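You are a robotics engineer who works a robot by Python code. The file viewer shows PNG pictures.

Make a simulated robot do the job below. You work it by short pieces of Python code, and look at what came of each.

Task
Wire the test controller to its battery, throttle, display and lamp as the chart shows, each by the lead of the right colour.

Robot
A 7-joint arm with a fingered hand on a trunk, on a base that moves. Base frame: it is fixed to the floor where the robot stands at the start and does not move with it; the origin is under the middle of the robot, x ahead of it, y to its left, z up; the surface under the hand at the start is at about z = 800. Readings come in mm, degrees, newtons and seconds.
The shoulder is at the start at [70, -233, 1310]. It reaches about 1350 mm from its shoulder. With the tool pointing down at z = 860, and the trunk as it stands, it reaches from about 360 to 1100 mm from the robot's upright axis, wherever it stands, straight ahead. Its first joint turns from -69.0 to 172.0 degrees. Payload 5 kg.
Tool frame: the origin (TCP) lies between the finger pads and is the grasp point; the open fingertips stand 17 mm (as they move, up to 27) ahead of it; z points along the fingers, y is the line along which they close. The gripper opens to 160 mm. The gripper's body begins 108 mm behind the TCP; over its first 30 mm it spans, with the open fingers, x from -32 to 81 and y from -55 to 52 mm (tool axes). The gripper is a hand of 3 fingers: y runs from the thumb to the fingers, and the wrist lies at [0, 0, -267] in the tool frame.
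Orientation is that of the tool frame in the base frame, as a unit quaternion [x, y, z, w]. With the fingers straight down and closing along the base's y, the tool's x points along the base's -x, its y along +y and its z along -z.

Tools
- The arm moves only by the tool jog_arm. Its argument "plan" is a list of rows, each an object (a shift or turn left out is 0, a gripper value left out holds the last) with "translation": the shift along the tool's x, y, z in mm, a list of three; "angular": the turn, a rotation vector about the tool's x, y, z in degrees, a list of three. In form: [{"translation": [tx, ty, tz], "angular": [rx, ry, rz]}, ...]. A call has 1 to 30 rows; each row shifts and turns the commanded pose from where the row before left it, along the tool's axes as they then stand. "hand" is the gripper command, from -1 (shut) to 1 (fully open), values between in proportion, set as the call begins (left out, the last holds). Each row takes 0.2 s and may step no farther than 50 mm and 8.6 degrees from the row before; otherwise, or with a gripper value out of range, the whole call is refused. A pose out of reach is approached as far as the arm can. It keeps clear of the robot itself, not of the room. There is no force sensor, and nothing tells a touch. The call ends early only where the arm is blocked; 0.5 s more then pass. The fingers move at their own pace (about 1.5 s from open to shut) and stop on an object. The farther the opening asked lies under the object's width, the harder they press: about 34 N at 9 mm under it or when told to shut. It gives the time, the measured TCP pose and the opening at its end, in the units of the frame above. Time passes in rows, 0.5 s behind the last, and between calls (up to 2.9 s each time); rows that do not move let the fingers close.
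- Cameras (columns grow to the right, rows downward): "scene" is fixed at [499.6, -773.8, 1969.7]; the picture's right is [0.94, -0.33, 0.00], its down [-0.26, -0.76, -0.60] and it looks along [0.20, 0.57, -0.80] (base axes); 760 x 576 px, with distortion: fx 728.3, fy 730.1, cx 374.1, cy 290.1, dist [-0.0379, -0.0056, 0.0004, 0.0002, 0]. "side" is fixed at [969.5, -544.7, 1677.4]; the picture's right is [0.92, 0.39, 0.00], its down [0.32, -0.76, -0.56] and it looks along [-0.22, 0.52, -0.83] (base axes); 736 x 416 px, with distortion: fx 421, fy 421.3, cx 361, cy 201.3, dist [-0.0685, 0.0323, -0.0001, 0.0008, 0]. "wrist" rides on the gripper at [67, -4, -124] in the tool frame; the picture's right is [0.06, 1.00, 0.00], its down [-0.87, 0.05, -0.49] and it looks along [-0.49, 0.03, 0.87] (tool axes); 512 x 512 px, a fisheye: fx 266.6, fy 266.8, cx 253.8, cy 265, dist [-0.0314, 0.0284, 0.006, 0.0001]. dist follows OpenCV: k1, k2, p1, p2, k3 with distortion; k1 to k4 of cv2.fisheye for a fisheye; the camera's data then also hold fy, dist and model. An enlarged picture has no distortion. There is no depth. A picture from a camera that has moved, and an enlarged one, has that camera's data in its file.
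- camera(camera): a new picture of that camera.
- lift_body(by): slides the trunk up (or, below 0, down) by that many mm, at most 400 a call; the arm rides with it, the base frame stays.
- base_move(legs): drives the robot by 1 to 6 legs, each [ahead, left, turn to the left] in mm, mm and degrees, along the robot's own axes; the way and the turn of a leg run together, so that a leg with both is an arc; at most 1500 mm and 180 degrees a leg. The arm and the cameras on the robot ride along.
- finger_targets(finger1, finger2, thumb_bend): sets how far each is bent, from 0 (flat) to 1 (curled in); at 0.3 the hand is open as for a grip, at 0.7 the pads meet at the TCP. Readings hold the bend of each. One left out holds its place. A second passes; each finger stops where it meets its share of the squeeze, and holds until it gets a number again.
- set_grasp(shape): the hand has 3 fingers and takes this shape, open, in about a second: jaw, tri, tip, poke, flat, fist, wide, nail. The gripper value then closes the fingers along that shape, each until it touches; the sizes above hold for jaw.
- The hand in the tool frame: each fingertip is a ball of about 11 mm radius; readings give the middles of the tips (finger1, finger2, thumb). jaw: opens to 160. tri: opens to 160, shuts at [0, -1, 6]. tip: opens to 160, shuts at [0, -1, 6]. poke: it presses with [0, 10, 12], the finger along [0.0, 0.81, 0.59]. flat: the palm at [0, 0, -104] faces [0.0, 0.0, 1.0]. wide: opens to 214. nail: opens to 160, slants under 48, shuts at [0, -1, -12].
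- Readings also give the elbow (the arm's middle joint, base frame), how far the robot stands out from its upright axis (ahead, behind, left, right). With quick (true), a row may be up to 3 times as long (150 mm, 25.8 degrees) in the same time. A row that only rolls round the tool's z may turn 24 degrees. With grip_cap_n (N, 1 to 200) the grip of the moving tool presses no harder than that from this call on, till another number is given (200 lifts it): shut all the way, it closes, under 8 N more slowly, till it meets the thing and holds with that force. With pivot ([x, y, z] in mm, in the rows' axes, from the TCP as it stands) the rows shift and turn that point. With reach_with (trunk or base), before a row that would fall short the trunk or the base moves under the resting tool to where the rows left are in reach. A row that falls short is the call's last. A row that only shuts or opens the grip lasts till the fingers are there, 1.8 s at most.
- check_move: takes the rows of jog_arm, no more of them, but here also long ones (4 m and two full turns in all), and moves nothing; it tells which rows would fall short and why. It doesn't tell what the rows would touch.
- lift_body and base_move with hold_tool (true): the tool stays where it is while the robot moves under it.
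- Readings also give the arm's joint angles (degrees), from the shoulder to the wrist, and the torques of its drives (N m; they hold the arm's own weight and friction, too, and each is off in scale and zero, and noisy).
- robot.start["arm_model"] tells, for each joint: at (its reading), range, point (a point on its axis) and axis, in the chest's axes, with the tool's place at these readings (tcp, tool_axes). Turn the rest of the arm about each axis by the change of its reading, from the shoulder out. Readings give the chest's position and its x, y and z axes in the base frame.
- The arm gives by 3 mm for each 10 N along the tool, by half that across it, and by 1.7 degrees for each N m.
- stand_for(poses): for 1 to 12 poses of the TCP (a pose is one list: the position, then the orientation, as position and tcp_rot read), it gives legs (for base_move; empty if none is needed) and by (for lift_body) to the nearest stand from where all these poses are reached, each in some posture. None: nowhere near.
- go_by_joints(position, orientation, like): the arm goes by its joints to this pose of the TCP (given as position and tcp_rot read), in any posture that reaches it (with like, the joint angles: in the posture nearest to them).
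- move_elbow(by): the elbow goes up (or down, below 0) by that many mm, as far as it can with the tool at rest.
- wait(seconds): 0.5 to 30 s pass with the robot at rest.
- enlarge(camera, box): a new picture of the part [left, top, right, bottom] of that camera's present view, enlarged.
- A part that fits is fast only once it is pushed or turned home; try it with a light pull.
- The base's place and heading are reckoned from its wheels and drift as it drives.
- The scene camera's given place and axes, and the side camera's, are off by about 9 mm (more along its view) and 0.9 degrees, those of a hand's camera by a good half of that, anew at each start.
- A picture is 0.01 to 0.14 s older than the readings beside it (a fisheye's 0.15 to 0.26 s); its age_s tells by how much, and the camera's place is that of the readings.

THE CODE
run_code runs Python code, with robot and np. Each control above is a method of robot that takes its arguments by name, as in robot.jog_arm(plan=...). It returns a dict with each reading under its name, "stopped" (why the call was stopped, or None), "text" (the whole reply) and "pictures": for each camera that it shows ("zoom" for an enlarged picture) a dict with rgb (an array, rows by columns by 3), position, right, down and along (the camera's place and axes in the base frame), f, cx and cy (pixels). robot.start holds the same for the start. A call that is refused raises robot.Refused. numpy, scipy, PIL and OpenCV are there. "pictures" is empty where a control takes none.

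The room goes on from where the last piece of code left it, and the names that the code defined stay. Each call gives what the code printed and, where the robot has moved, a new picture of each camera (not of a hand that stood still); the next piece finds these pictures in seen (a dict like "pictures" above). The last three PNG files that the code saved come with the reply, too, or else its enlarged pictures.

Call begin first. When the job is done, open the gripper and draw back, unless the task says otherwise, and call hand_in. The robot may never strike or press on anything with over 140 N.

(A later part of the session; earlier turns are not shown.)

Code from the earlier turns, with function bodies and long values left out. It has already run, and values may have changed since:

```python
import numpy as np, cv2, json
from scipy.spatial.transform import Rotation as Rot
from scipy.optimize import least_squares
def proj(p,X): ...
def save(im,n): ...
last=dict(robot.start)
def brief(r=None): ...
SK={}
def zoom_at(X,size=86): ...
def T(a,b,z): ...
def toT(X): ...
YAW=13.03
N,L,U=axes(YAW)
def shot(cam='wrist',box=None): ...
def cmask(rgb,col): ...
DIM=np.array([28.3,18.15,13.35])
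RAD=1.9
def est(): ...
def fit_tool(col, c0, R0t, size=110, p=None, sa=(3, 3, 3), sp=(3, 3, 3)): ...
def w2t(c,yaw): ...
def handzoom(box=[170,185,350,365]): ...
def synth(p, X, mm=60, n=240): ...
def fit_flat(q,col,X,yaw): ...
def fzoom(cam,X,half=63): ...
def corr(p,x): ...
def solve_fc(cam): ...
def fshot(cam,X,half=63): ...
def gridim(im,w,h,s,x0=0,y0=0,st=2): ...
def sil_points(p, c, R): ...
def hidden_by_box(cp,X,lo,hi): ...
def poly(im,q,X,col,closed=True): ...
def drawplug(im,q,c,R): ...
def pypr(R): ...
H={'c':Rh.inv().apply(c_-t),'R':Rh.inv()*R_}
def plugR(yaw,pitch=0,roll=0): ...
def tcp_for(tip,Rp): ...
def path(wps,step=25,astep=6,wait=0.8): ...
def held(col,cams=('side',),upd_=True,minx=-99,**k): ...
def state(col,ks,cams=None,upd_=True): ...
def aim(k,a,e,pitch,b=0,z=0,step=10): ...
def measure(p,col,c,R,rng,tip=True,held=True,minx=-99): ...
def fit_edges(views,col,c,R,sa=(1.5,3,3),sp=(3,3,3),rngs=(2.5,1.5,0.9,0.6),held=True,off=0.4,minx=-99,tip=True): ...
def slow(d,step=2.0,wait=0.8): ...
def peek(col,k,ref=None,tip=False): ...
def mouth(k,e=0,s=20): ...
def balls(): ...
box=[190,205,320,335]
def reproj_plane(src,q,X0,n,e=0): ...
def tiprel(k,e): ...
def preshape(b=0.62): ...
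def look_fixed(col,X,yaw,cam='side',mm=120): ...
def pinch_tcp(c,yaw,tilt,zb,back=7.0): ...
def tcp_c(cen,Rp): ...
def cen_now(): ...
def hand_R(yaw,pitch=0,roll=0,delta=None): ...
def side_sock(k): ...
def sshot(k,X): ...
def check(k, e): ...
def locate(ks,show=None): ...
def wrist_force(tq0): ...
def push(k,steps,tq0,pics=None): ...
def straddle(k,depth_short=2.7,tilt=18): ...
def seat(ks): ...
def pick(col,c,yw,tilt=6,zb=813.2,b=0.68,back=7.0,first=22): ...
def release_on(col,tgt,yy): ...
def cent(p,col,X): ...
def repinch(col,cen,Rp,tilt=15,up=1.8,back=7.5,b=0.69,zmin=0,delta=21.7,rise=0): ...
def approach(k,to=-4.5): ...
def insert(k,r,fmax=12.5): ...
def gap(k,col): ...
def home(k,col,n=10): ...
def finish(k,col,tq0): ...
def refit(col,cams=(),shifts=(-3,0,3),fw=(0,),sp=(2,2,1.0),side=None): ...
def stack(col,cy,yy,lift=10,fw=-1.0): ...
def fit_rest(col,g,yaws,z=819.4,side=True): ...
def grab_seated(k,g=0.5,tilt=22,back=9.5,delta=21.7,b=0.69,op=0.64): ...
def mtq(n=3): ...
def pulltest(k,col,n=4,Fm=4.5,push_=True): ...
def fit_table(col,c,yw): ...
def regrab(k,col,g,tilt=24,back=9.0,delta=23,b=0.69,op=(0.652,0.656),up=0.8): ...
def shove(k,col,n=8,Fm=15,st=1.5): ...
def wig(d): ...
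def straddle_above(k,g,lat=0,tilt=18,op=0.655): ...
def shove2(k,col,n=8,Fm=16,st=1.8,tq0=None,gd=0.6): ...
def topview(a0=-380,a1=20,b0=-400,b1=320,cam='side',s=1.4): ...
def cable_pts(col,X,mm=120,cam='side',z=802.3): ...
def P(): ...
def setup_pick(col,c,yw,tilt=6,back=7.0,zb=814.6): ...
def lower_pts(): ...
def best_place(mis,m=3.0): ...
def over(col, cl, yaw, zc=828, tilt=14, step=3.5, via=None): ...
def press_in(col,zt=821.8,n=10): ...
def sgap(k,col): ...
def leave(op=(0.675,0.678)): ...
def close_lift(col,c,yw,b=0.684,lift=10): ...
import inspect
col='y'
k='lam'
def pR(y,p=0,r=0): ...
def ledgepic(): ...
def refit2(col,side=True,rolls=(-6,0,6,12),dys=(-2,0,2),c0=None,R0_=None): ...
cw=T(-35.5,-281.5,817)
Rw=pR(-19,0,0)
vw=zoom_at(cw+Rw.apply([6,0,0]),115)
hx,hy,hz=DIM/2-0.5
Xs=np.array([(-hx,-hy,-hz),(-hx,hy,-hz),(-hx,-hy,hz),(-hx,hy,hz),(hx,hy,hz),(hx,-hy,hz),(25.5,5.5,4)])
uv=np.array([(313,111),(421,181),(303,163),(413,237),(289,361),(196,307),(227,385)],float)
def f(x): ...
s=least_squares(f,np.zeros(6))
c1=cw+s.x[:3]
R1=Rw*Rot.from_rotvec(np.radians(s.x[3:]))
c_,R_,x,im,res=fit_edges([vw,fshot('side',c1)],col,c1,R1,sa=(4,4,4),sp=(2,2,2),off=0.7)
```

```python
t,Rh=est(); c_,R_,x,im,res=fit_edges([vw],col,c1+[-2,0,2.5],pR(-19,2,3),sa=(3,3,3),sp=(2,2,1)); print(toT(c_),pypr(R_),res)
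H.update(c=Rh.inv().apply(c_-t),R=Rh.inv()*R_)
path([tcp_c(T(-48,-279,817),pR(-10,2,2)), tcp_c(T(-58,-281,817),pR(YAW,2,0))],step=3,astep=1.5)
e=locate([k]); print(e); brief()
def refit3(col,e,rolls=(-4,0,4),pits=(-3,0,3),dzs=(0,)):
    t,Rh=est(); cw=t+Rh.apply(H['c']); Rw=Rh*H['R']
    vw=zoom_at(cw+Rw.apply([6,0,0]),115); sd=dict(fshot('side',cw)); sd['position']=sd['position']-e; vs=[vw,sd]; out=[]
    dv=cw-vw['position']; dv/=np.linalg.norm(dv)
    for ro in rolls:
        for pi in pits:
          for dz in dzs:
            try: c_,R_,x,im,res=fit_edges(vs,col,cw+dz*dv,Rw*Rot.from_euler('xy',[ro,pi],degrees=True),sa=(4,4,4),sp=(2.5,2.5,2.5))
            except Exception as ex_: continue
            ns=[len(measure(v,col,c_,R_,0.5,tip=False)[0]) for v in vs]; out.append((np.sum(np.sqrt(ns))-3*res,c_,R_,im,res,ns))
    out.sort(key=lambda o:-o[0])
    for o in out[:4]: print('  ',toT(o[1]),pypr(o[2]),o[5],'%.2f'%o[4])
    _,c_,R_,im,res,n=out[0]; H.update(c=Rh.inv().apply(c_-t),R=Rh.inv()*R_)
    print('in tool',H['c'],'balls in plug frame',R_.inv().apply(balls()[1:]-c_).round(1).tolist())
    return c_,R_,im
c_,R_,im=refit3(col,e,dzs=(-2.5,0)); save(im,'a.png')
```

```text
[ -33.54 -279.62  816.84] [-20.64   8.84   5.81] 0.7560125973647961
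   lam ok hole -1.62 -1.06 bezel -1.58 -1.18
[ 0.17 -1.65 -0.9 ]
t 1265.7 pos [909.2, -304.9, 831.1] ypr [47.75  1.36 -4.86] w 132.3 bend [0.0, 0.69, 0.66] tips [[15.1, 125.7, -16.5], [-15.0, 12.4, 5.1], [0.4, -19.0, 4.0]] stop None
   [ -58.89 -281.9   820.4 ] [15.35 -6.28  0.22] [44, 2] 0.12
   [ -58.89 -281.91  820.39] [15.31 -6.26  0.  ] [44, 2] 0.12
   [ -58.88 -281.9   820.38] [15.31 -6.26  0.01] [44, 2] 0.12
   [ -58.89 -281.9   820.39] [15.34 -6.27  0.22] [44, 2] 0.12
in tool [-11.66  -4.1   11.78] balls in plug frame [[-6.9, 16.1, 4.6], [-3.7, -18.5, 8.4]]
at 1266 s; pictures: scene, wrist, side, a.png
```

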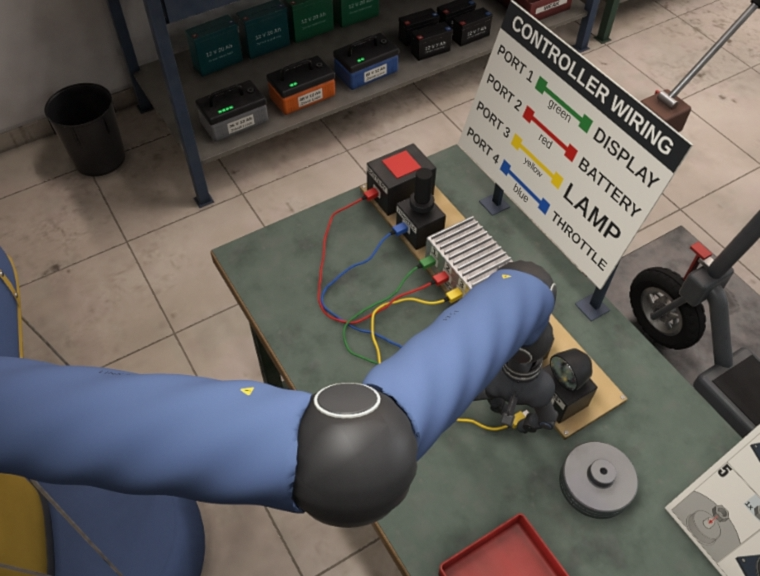

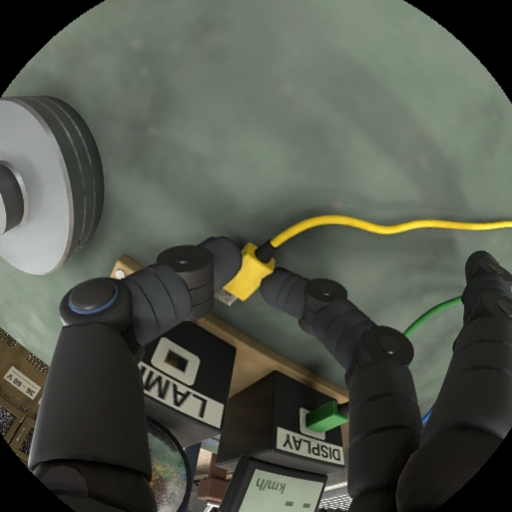

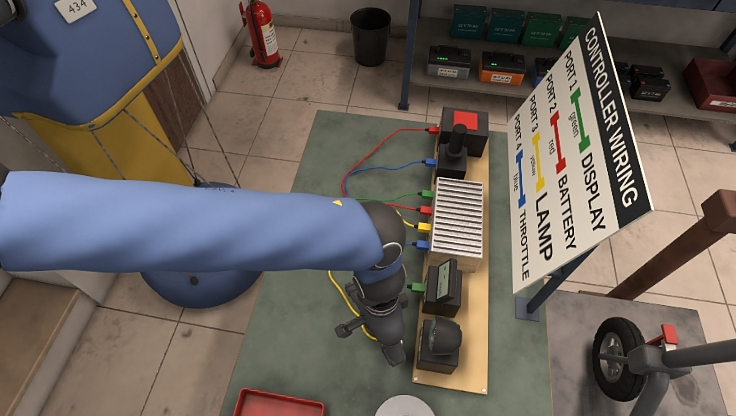

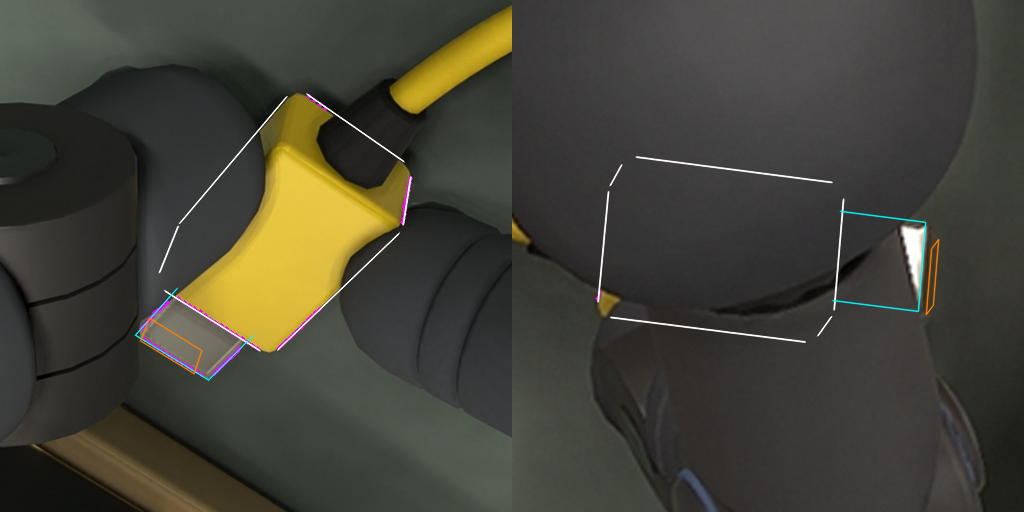

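```python
path([tcp_c(T(-57,-283,822),pR(YAW,0,0))],step=3,astep=1.3)
c_,R_,im=refit3(col,locate([k]),rolls=(-2,2),pits=(0,)); save(im,'a.png')
path([tcp_for(SK[k]-28*N+0.5*U,pR(YAW))],step=3,astep=1.3)
e=locate([k]); c_,R_,im=refit3(col,e,rolls=(-2,2),pits=(0,)); save(im,'b.png'); brief(); print(tiprel(k,e))
```

```text
lam ok hole -1.23 0.84 bezel -1.24 0.71
   [ -57.59 -283.53  818.6 ] [13.03  0.84 -0.24] [44, 27] 0.27
   [ -57.57 -283.53  818.58] [12.96  0.97 -0.  ] [44, 27] 0.29
in tool [-12.05  -4.05  12.59] balls in plug frame [[-7.4, 15.8, 5.5], [-3.9, -18.8, 9.1]]
   lam ok hole -1.73 -0.55 bezel -1.72 -0.73
   [ -53.03 -284.93  851.84] [12.91 -0.88 -0.64] [33, 20] 0.35
   [ -53.03 -284.94  851.83] [12.89 -0.89 -0.89] [33, 20] 0.35
in tool [-12.12  -4.12  12.45] balls in plug frame [[-7.5, 15.8, 5.4], [-4.2, -18.9, 8.7]]
t 1271.4 pos [914.6, -306.1, 861.7] ypr [45.64  6.28 -7.87] w 132.3 bend [0.0, 0.69, 0.66] tips [[15.1, 125.7, -16.5], [-15.0, 12.4, 5.1], [0.4, -19.0, 4.0]] stop None
(array([-27.4 ,  -0.5 ,   1.52]), array([-0.12, -0.88, -0.64]))
at 1271 s; pictures: scene, wrist, side, a.png, b.png
```

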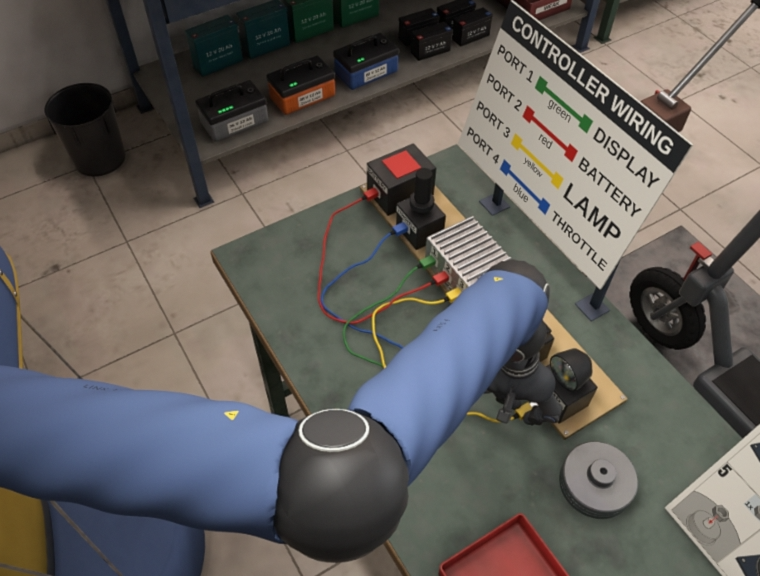

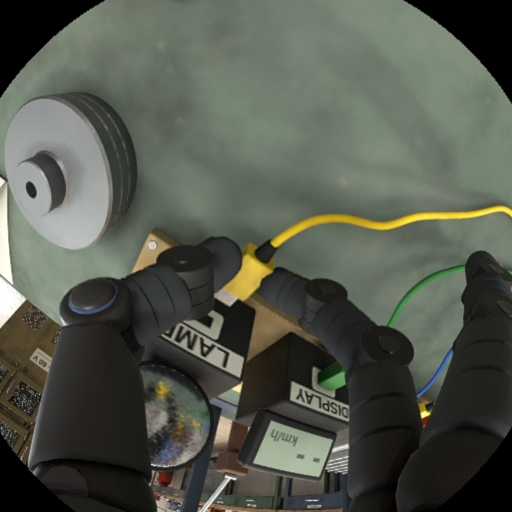

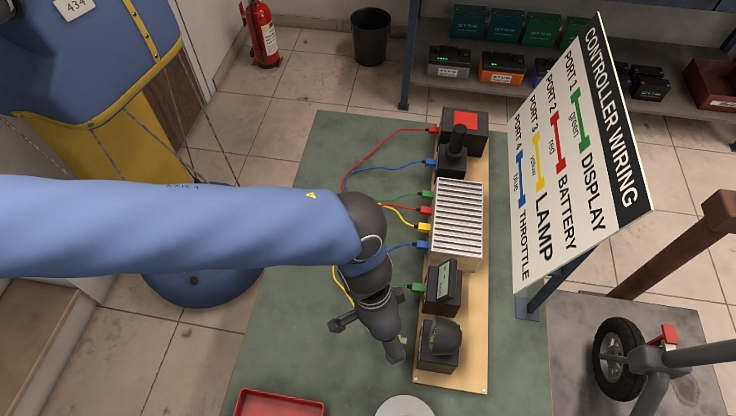

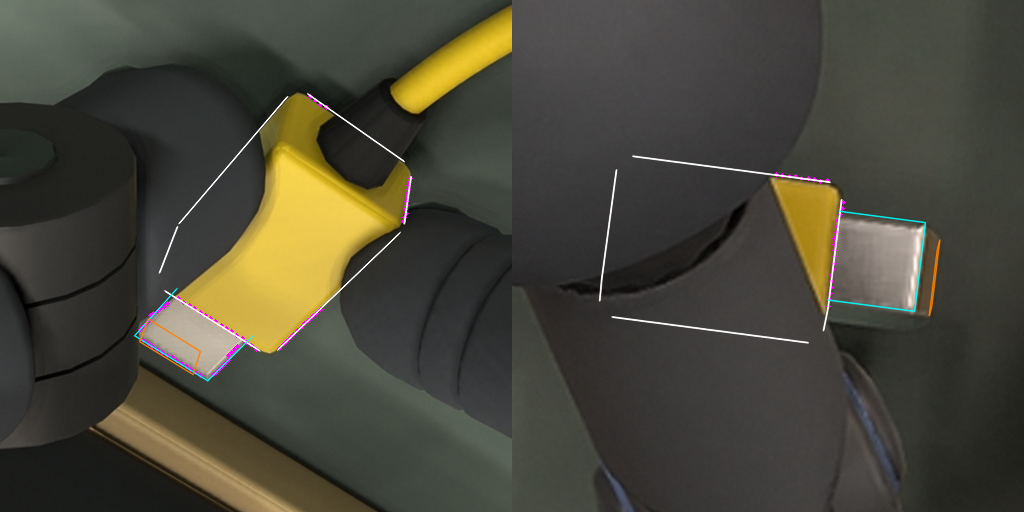

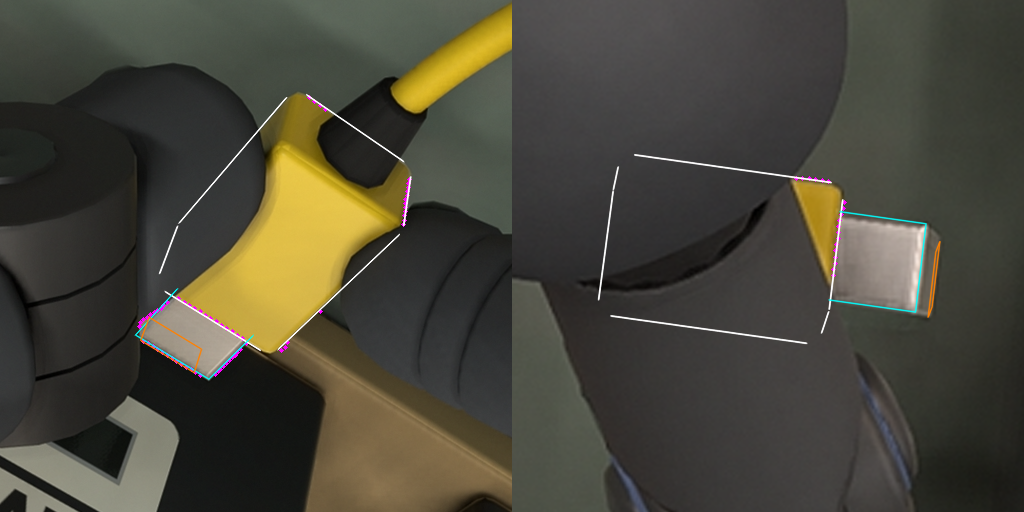

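```python
r,im=approach(k,to=-4.0); save(im,'a.png'); print(last['joint torques'])
```

```text
lam ok hole -1.73 -0.55 bezel -1.72 -0.73
rel [-27.4   -0.5    1.52]
   lam ok hole -1.50 0.74 bezel -1.47 0.55
rel [-10.95  -1.23  -0.96]
   lam ok hole -1.83 1.30 bezel -1.80 1.10
tip rel [-3.5   0.79 -0.08] [-0.14 -0.92 -0.62]
[64.2, -8.93, 11.55, -6.54, 0.84, -0.02, -0.06]
at 1276 s; pictures: scene, wrist, side, a.png
```

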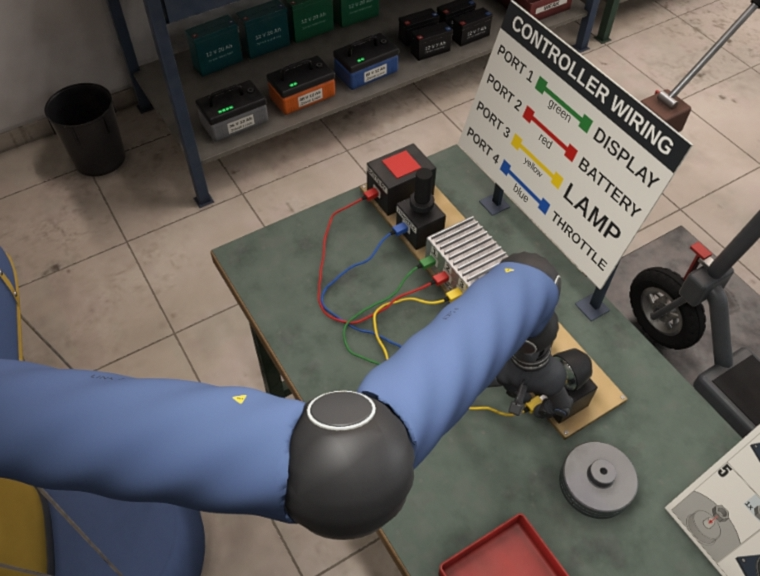

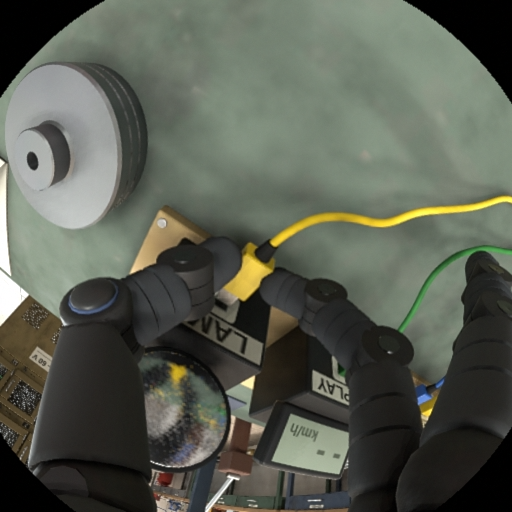

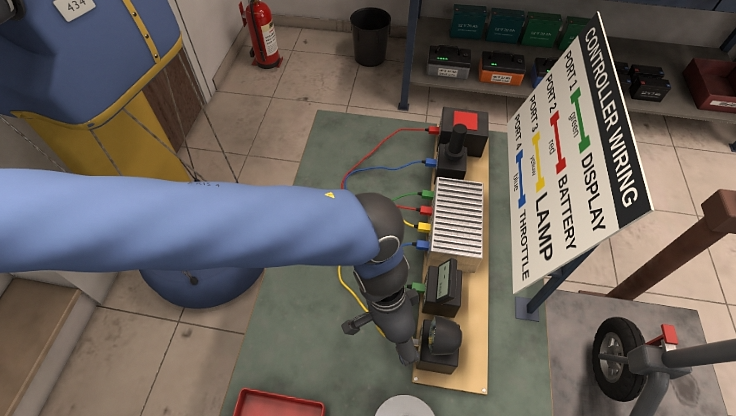

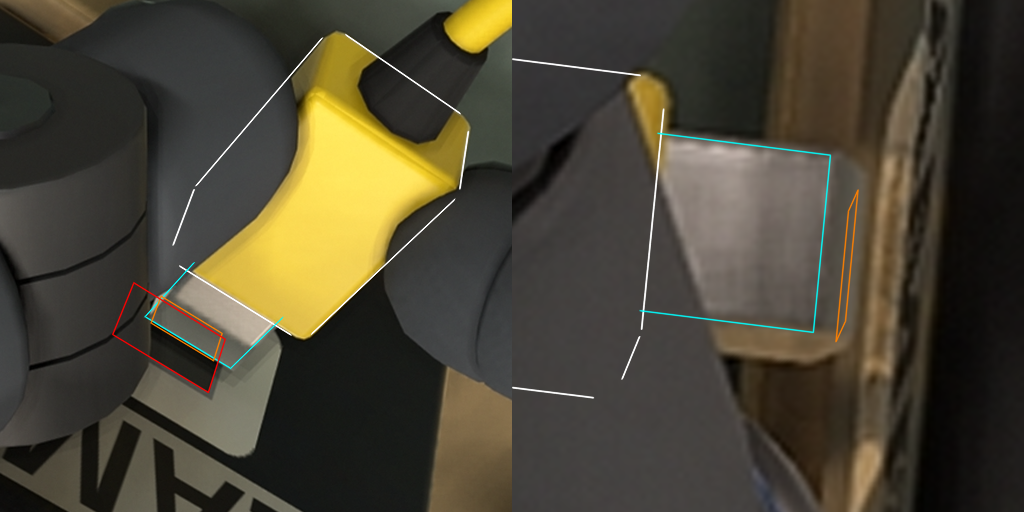

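```python
def ymask():
    im=shot('wrist',box)['rgb']; m=cmask(im,'y')>0; m[:120]=False; m[:,330:][:190]=False; ys,xs=np.nonzero(m); return im,np.array([xs.mean(),ys.mean(),ys.max()])
slow(2.0*N-1.0*L,1.2); e=locate([k]); print('rel',tiprel(k,e)[0]); tq0=mtq(2); im0,m0=ymask(); ws=[im0]
for i in range(5):
    slow(1.7*N,1.7,0.6); tq=np.array(last['joint torques']); F=np.hypot(*(tq[4:6]-tq0[4:6]))/0.27; im,m=ymask(); ws.append(im)
    print(i,'F %.1f'%F,(tq-tq0)[4:].round(2),'tip',tiprel(k,e)[0],'slip px',(m-m0).round(1))
    if F>5.5 or np.abs(m-m0)[:2].max()>8: break
save(np.hstack([ws[0],ws[-2],ws[-1]]),'a.png'); g,im=sgap(k,col); save(im,'b.png')
```

```text
lam ok hole -1.63 0.80 bezel -1.66 0.54
rel [-3.36 -0.63  1.49]
0 F 0.7 [-0.2   0.02  0.02] tip [-1.55 -0.35  1.87] slip px [2.3 2.4 0. ]
1 F 0.9 [ 0.02 -0.24 -0.18] tip [-0.51 -0.3   1.63] slip px [3.2 1.3 0. ]
2 F 3.3 [ 0.88 -0.1  -0.16] tip [ 1.12 -0.39  0.91] slip px [3.2 0.7 0. ]
3 F 6.2 [ 1.62 -0.38 -0.09] tip [ 3.2  -0.74  1.27] slip px [7.  0.5 0. ]
at 1283 s; pictures: scene, wrist, side, a.png, b.png
```

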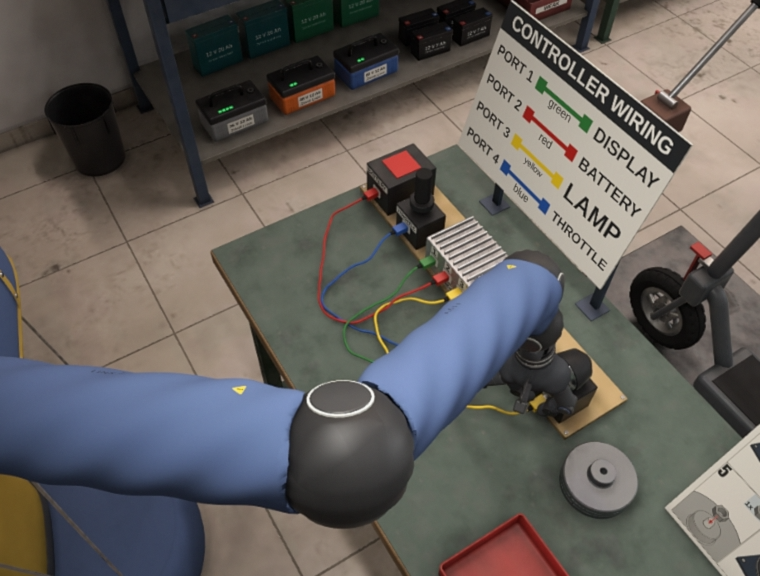

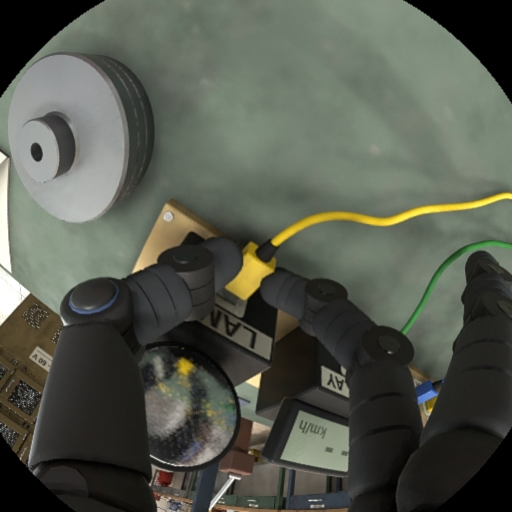

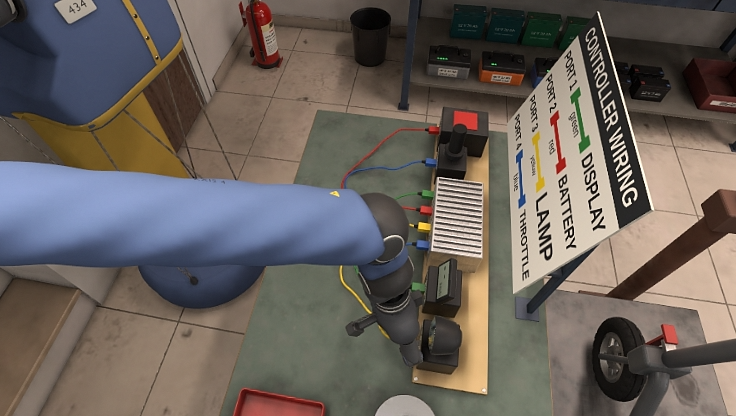

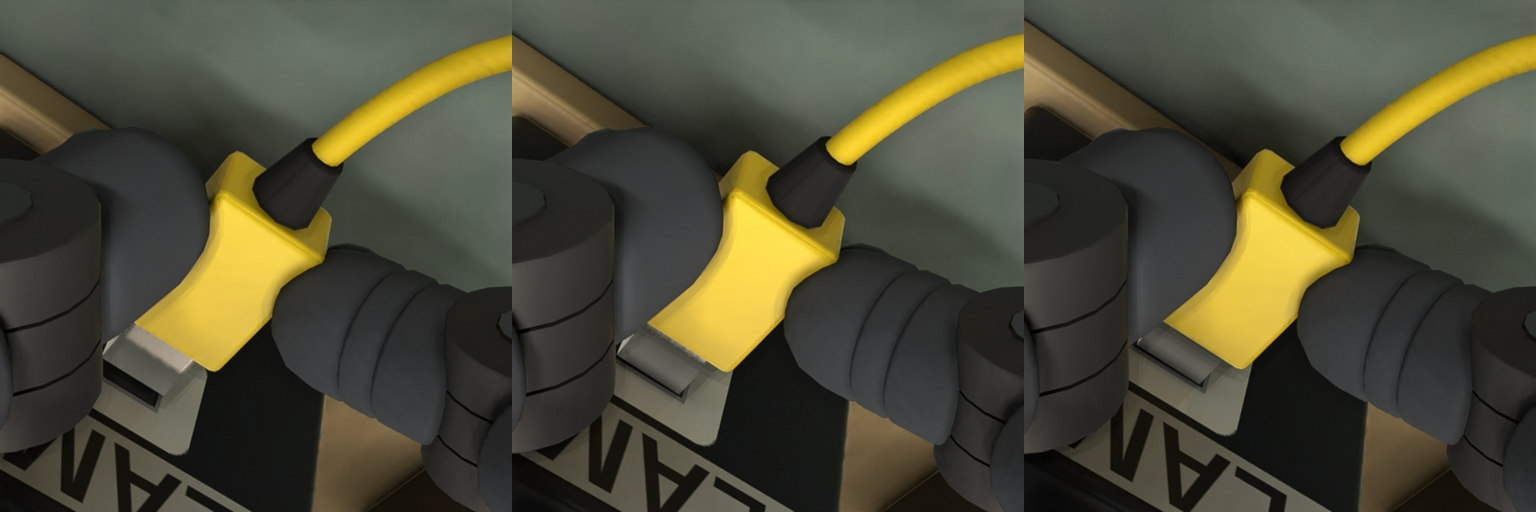

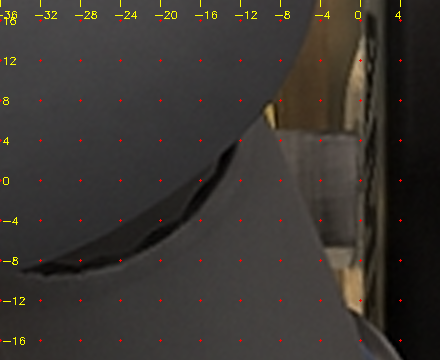

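```python
for i in range(3):
    slow(1.5*N-(0.6*U if i==0 else 0*U),1.7,0.6); tq=np.array(last['joint torques']); F=np.hypot(*(tq[4:6]-tq0[4:6]))/0.27; im,m=ymask(); ws.append(im); gg=gap(k,col)
    print(i,'F %.1f'%F,(tq-tq0)[4:].round(2),'tip',tiprel(k,e)[0],'slip px',(m-m0).round(1),'gap',gg)
    if F>9 or np.abs(m-m0)[:2].max()>14: break
save(np.hstack(ws[-3:]),'a.png'); g,im=sgap(k,col); save(im,'b.png'); brief()
```

```text
0 F 6.0 [ 1.58 -0.34 -0.28] tip [ 5.28 -0.6   0.34] slip px [ 5.2 -0.4  0. ] gap 7.235418298828106
1 F 6.7 [ 1.77 -0.34  0.03] tip [ 7.38 -0.01  1.03] slip px [27.8  7.   0. ] gap 7.4729847244261425
t 1285.6 pos [947.3, -297.6, 861.2] ypr [45.64  6.24 -7.98] w 130.7 bend [0.0, 0.67, 0.67] tips [[15.1, 125.7, -16.5], [-15.3, 16.9, 7.1], [0.9, -17.0, 4.4]] stop None
at 1286 s; pictures: scene, wrist, side, a.png, b.png
```

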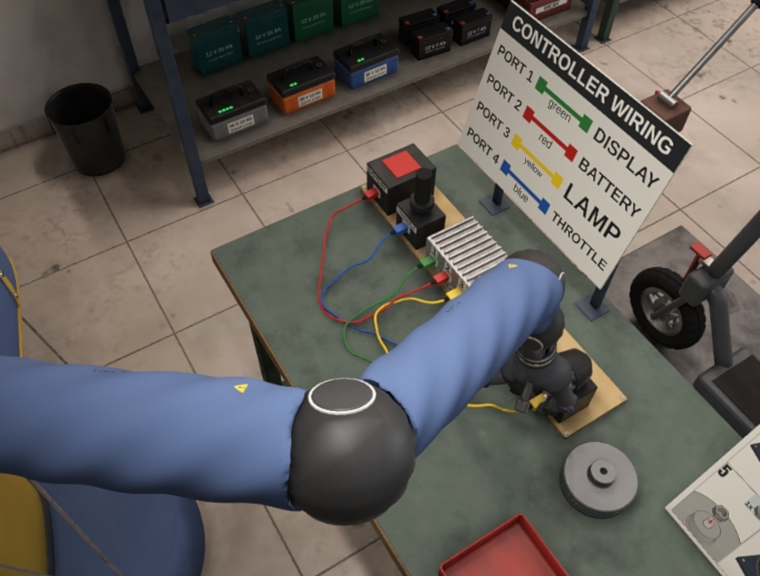

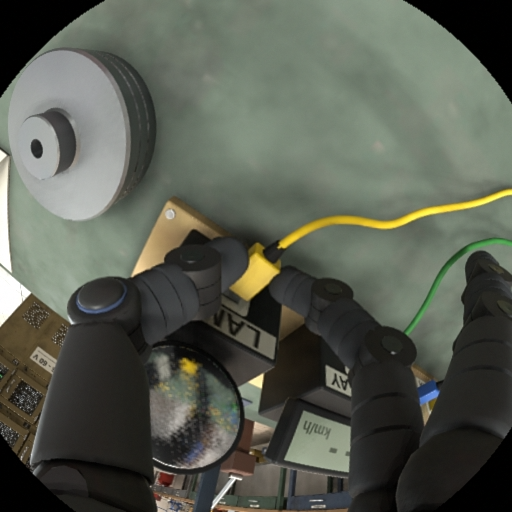

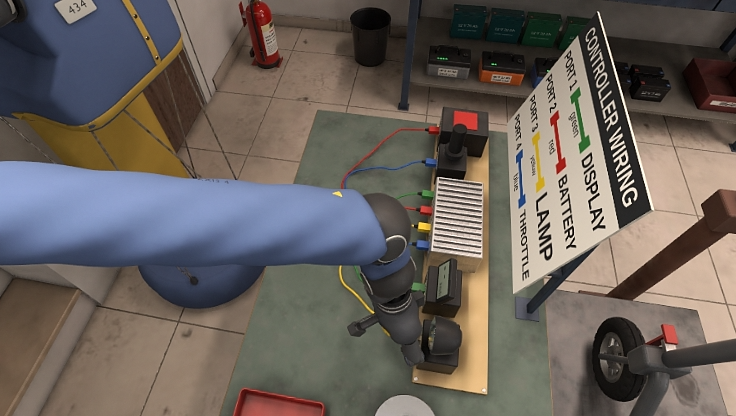

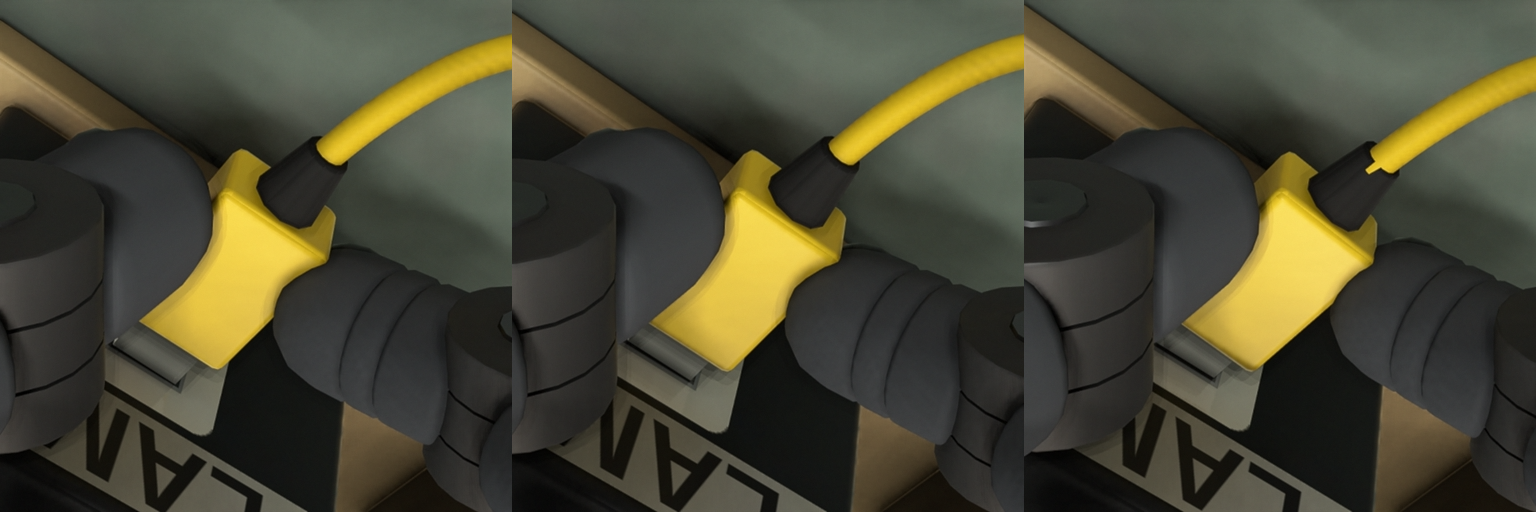

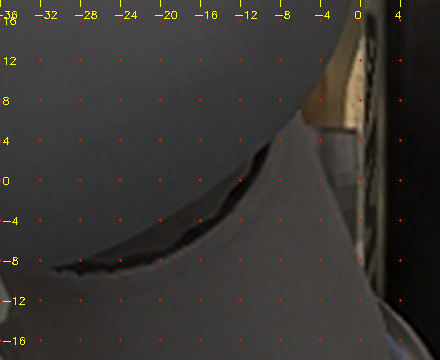

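```python
t,Rh=est(); cw=t+Rh.apply(H['c'])+1.5*L; vw=zoom_at(cw+6*N,115); out=[]
for y in (-6,-3,0):
    c_,R_,x,im,res=fit_edges([vw],col,cw,pR(YAW+y),sa=(3,3,4),sp=(2,2,1),tip=False); n=len(measure(vw,col,c_,R_,0.5,tip=False)[0]); print(toT(c_+e)-toT(SK[k]),pypr(R_),n,res)
save(im,'a.png'); print(e, locate([k]))
```

```text
[-20.46   2.56   0.67] [10.43  2.81 -0.29] 43 0.2313781410037077
[-20.5    2.54   0.72] [10.52  2.73 -0.26] 43 0.23278903278245291
[-20.55   2.51   0.78] [10.62  2.64 -0.22] 43 0.23443329137874047
   lam BAD hole -0.17 -0.85 bezel -2.39 -1.01
[ 0.91 -1.24  0.16] [0. 0. 0.]
at 1286 s; pictures: a.png
```

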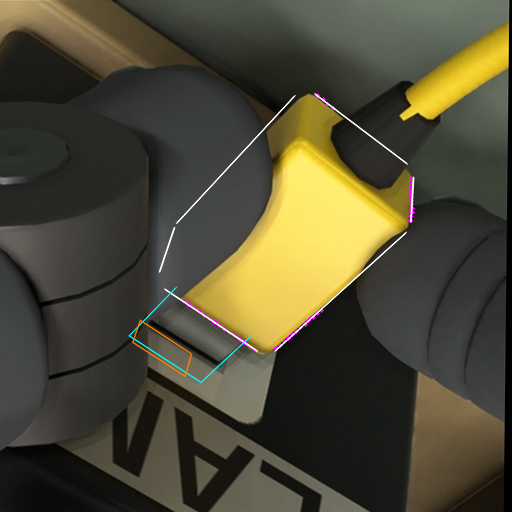

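```python
im0,m0=ymask()
for d in (-1.5*L+0.3*N,1.2*N):
    slow(d,1.5,0.6); tq=np.array(last['joint torques']); F=np.hypot(*(tq[4:6]-tq0[4:6]))/0.27; im,m=ymask(); ws.append(im); gg=gap(k,col)
    print('F %.1f'%F,(tq-tq0)[4:].round(2),'tip',tiprel(k,e)[0],'slip px',(m-m0).round(1),'gap',gg)
    if F>9 or np.abs(m-m0)[:2].max()>20: break
save(np.hstack(ws[-3:]),'a.png'); brief()
```

```text
F 4.0 [-0.96  0.52 -0.05] tip [ 7.63 -1.38  1.11] slip px [ 2.8 -5.7  0. ] gap 7.4912154132246185
F 1.9 [ 0.42  0.28 -0.14] tip [ 7.89 -2.18  0.3 ] slip px [ 3.2 -8.7  0. ] gap 7.5418870825898
t 1288.1 pos [948.8, -300.5, 859.6] ypr [45.69  6.43 -7.82] w 128.6 bend [0.0, 0.66, 0.68] tips [[15.1, 125.7, -16.5], [-15.1, 17.9, 6.7], [0.1, -14.4, 4.2]] stop None
at 1288 s; pictures: scene, wrist, side, a.png
```

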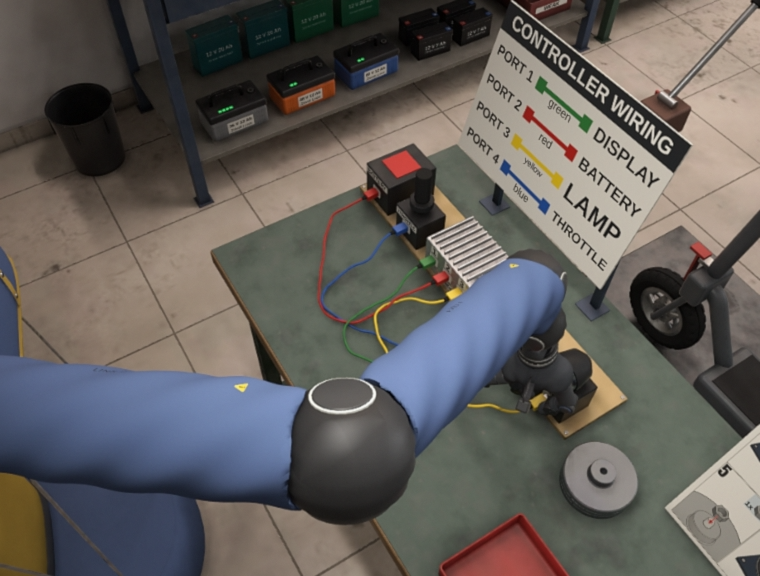

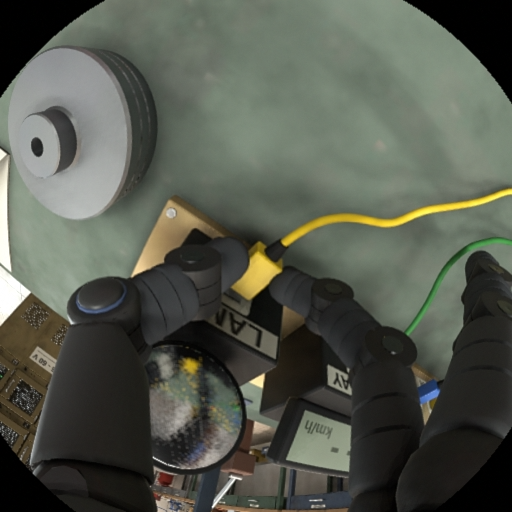

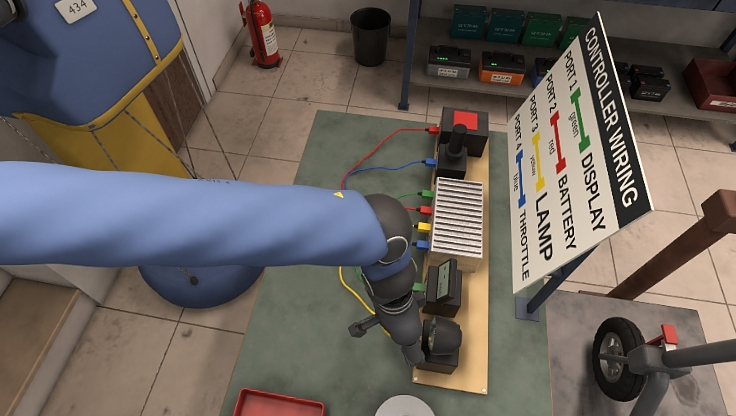

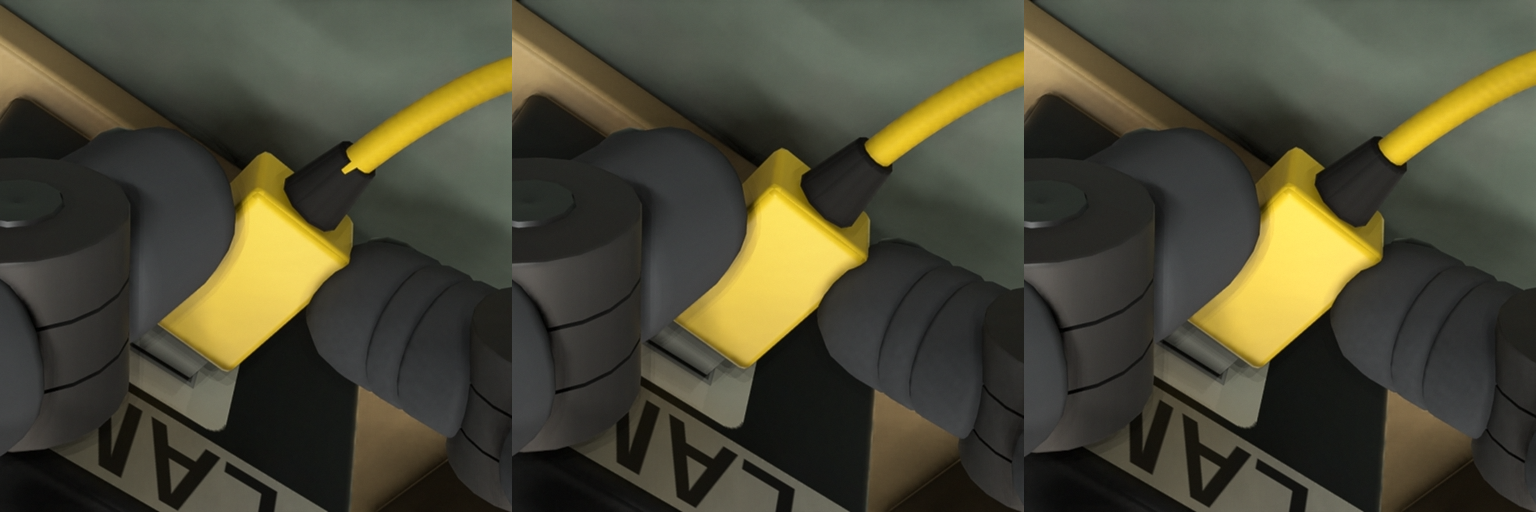

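```python
im0,m0=ymask()
for d in (1.5*N-0.3*U,1.3*N,1.2*N):
    slow(d,1.5,0.6); tq=np.array(last['joint torques']); F=np.hypot(*(tq[4:6]-tq0[4:6]))/0.27; im,m=ymask(); ws.append(im); gg=gap(k,col)
    print('F %.1f'%F,(tq-tq0)[4:].round(2),'tip',tiprel(k,e)[0],'slip px',(m-m0).round(1),'gap',gg)
    if F>8 or np.abs(m-m0)[:2].max()>18 or gg<6.2: break
save(np.hstack(ws[-3:]),'a.png'); brief(); print((toT(balls()[1:])-toT(SK[k])).round(1))
```

```text
F 5.0 [ 1.34 -0.18 -0.01] tip [ 8.04 -2.42  1.07] slip px [ 6.5 -1.3  0. ] gap 7.632861526739403
F 9.7 [ 2.56 -0.48 -0.16] tip [ 9.9  -2.43  0.68] slip px [11.6 -4.6  0. ] gap 7.481334156068059
t 1290.4 pos [951.1, -299.8, 860.1] ypr [45.52  6.19 -7.83] w 127.2 bend [0.0, 0.66, 0.68] tips [[15.1, 125.7, -16.5], [-14.6, 19.1, 7.4], [-0.1, -13.9, 4.1]] stop None
[[-27.5  20.3   3.1]
 [-23.  -15.1   9.2]]
at 1290 s; pictures: scene, wrist, side, a.png
```

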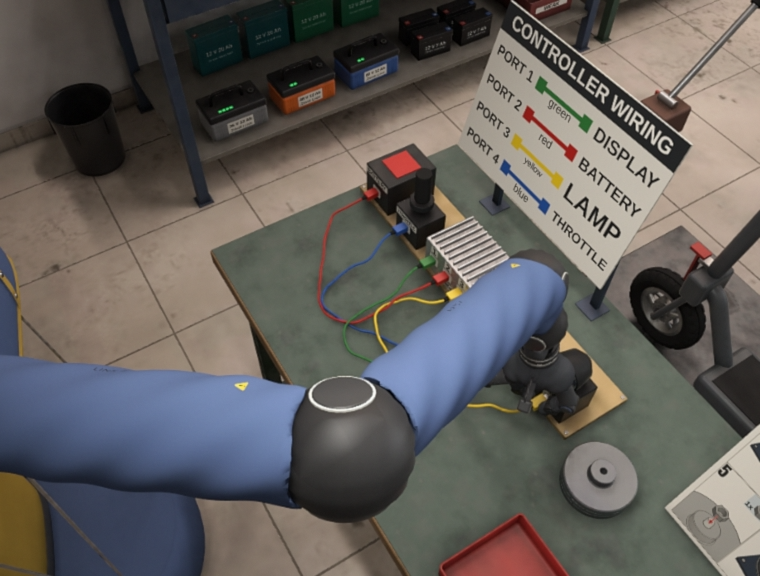

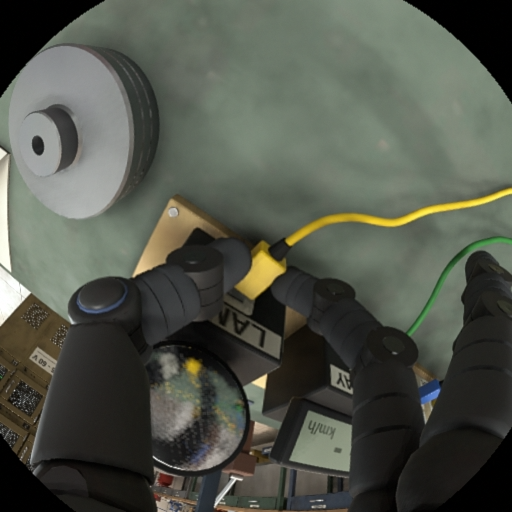

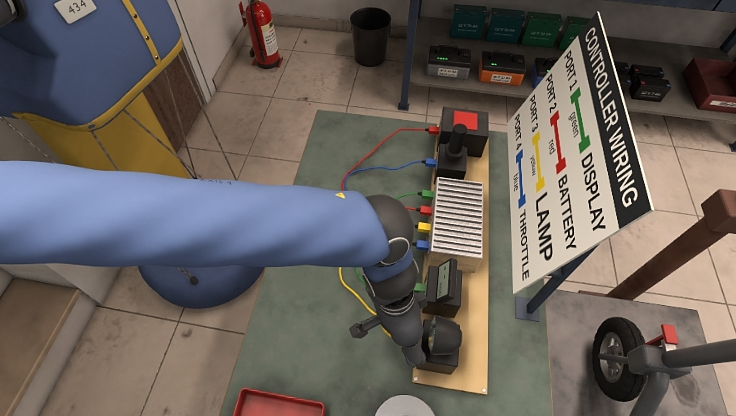

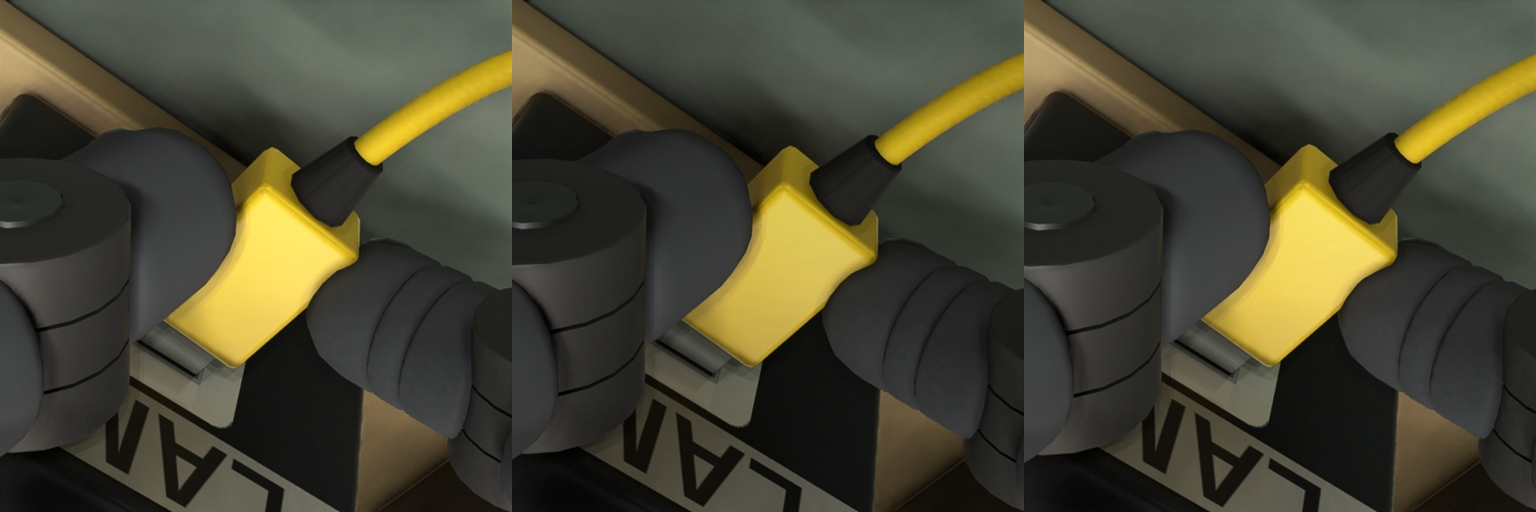

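```python
im0,m0=ymask()
for d in (-0.8*N-1.2*L,-1.0*L+0.3*U,0.9*N):
    slow(d,1.5,0.6); tq=np.array(last['joint torques']); F=np.hypot(*(tq[4:6]-tq0[4:6]))/0.27; im,m=ymask(); ws.append(im); gg=gap(k,col)
    print('F %.1f'%F,(tq-tq0)[4:].round(2),'tip',tiprel(k,e)[0],'slip px',(m-m0).round(1),'gap',gg,last['bend'])
    if F>11 or gg<6.2: break
save(np.hstack(ws[-3:]),'a.png'); brief(); print((toT(balls()[1:])-toT(SK[k])).round(1))
p=fshot('scene',SK[k]); save(p['rgb'],'b.png')
```

```text
F 7.8 [ 2.06 -0.48 -0.19] tip [ 9.99 -2.65  1.03] slip px [1.3 0.  0. ] gap 7.325646264195973 [0.0, 0.65, 0.68]
F 4.6 [ 1.2  -0.32  0.15] tip [ 9.63 -3.89  0.18] slip px [2.2 1.8 0. ] gap 7.479332160301392 [0.0, 0.65, 0.68]
F 5.2 [ 1.28 -0.58 -0.02] tip [ 9.76 -3.92  0.35] slip px [3.5 0.4 0. ] gap 7.440600780765945 [0.0, 0.65, 0.68]
t 1293.2 pos [951.0, -301.5, 859.9] ypr [45.78  6.21 -7.73] w 127.1 bend [0.0, 0.65, 0.68] tips [[15.1, 125.7, -16.5], [-15.7, 19.4, 8.0], [-0.1, -13.9, 4.1]] stop None
[[-26.9  19.5   2.2]
 [-23.2 -16.7   8.9]]
at 1293 s; pictures: scene, wrist, side, a.png, b.png
```

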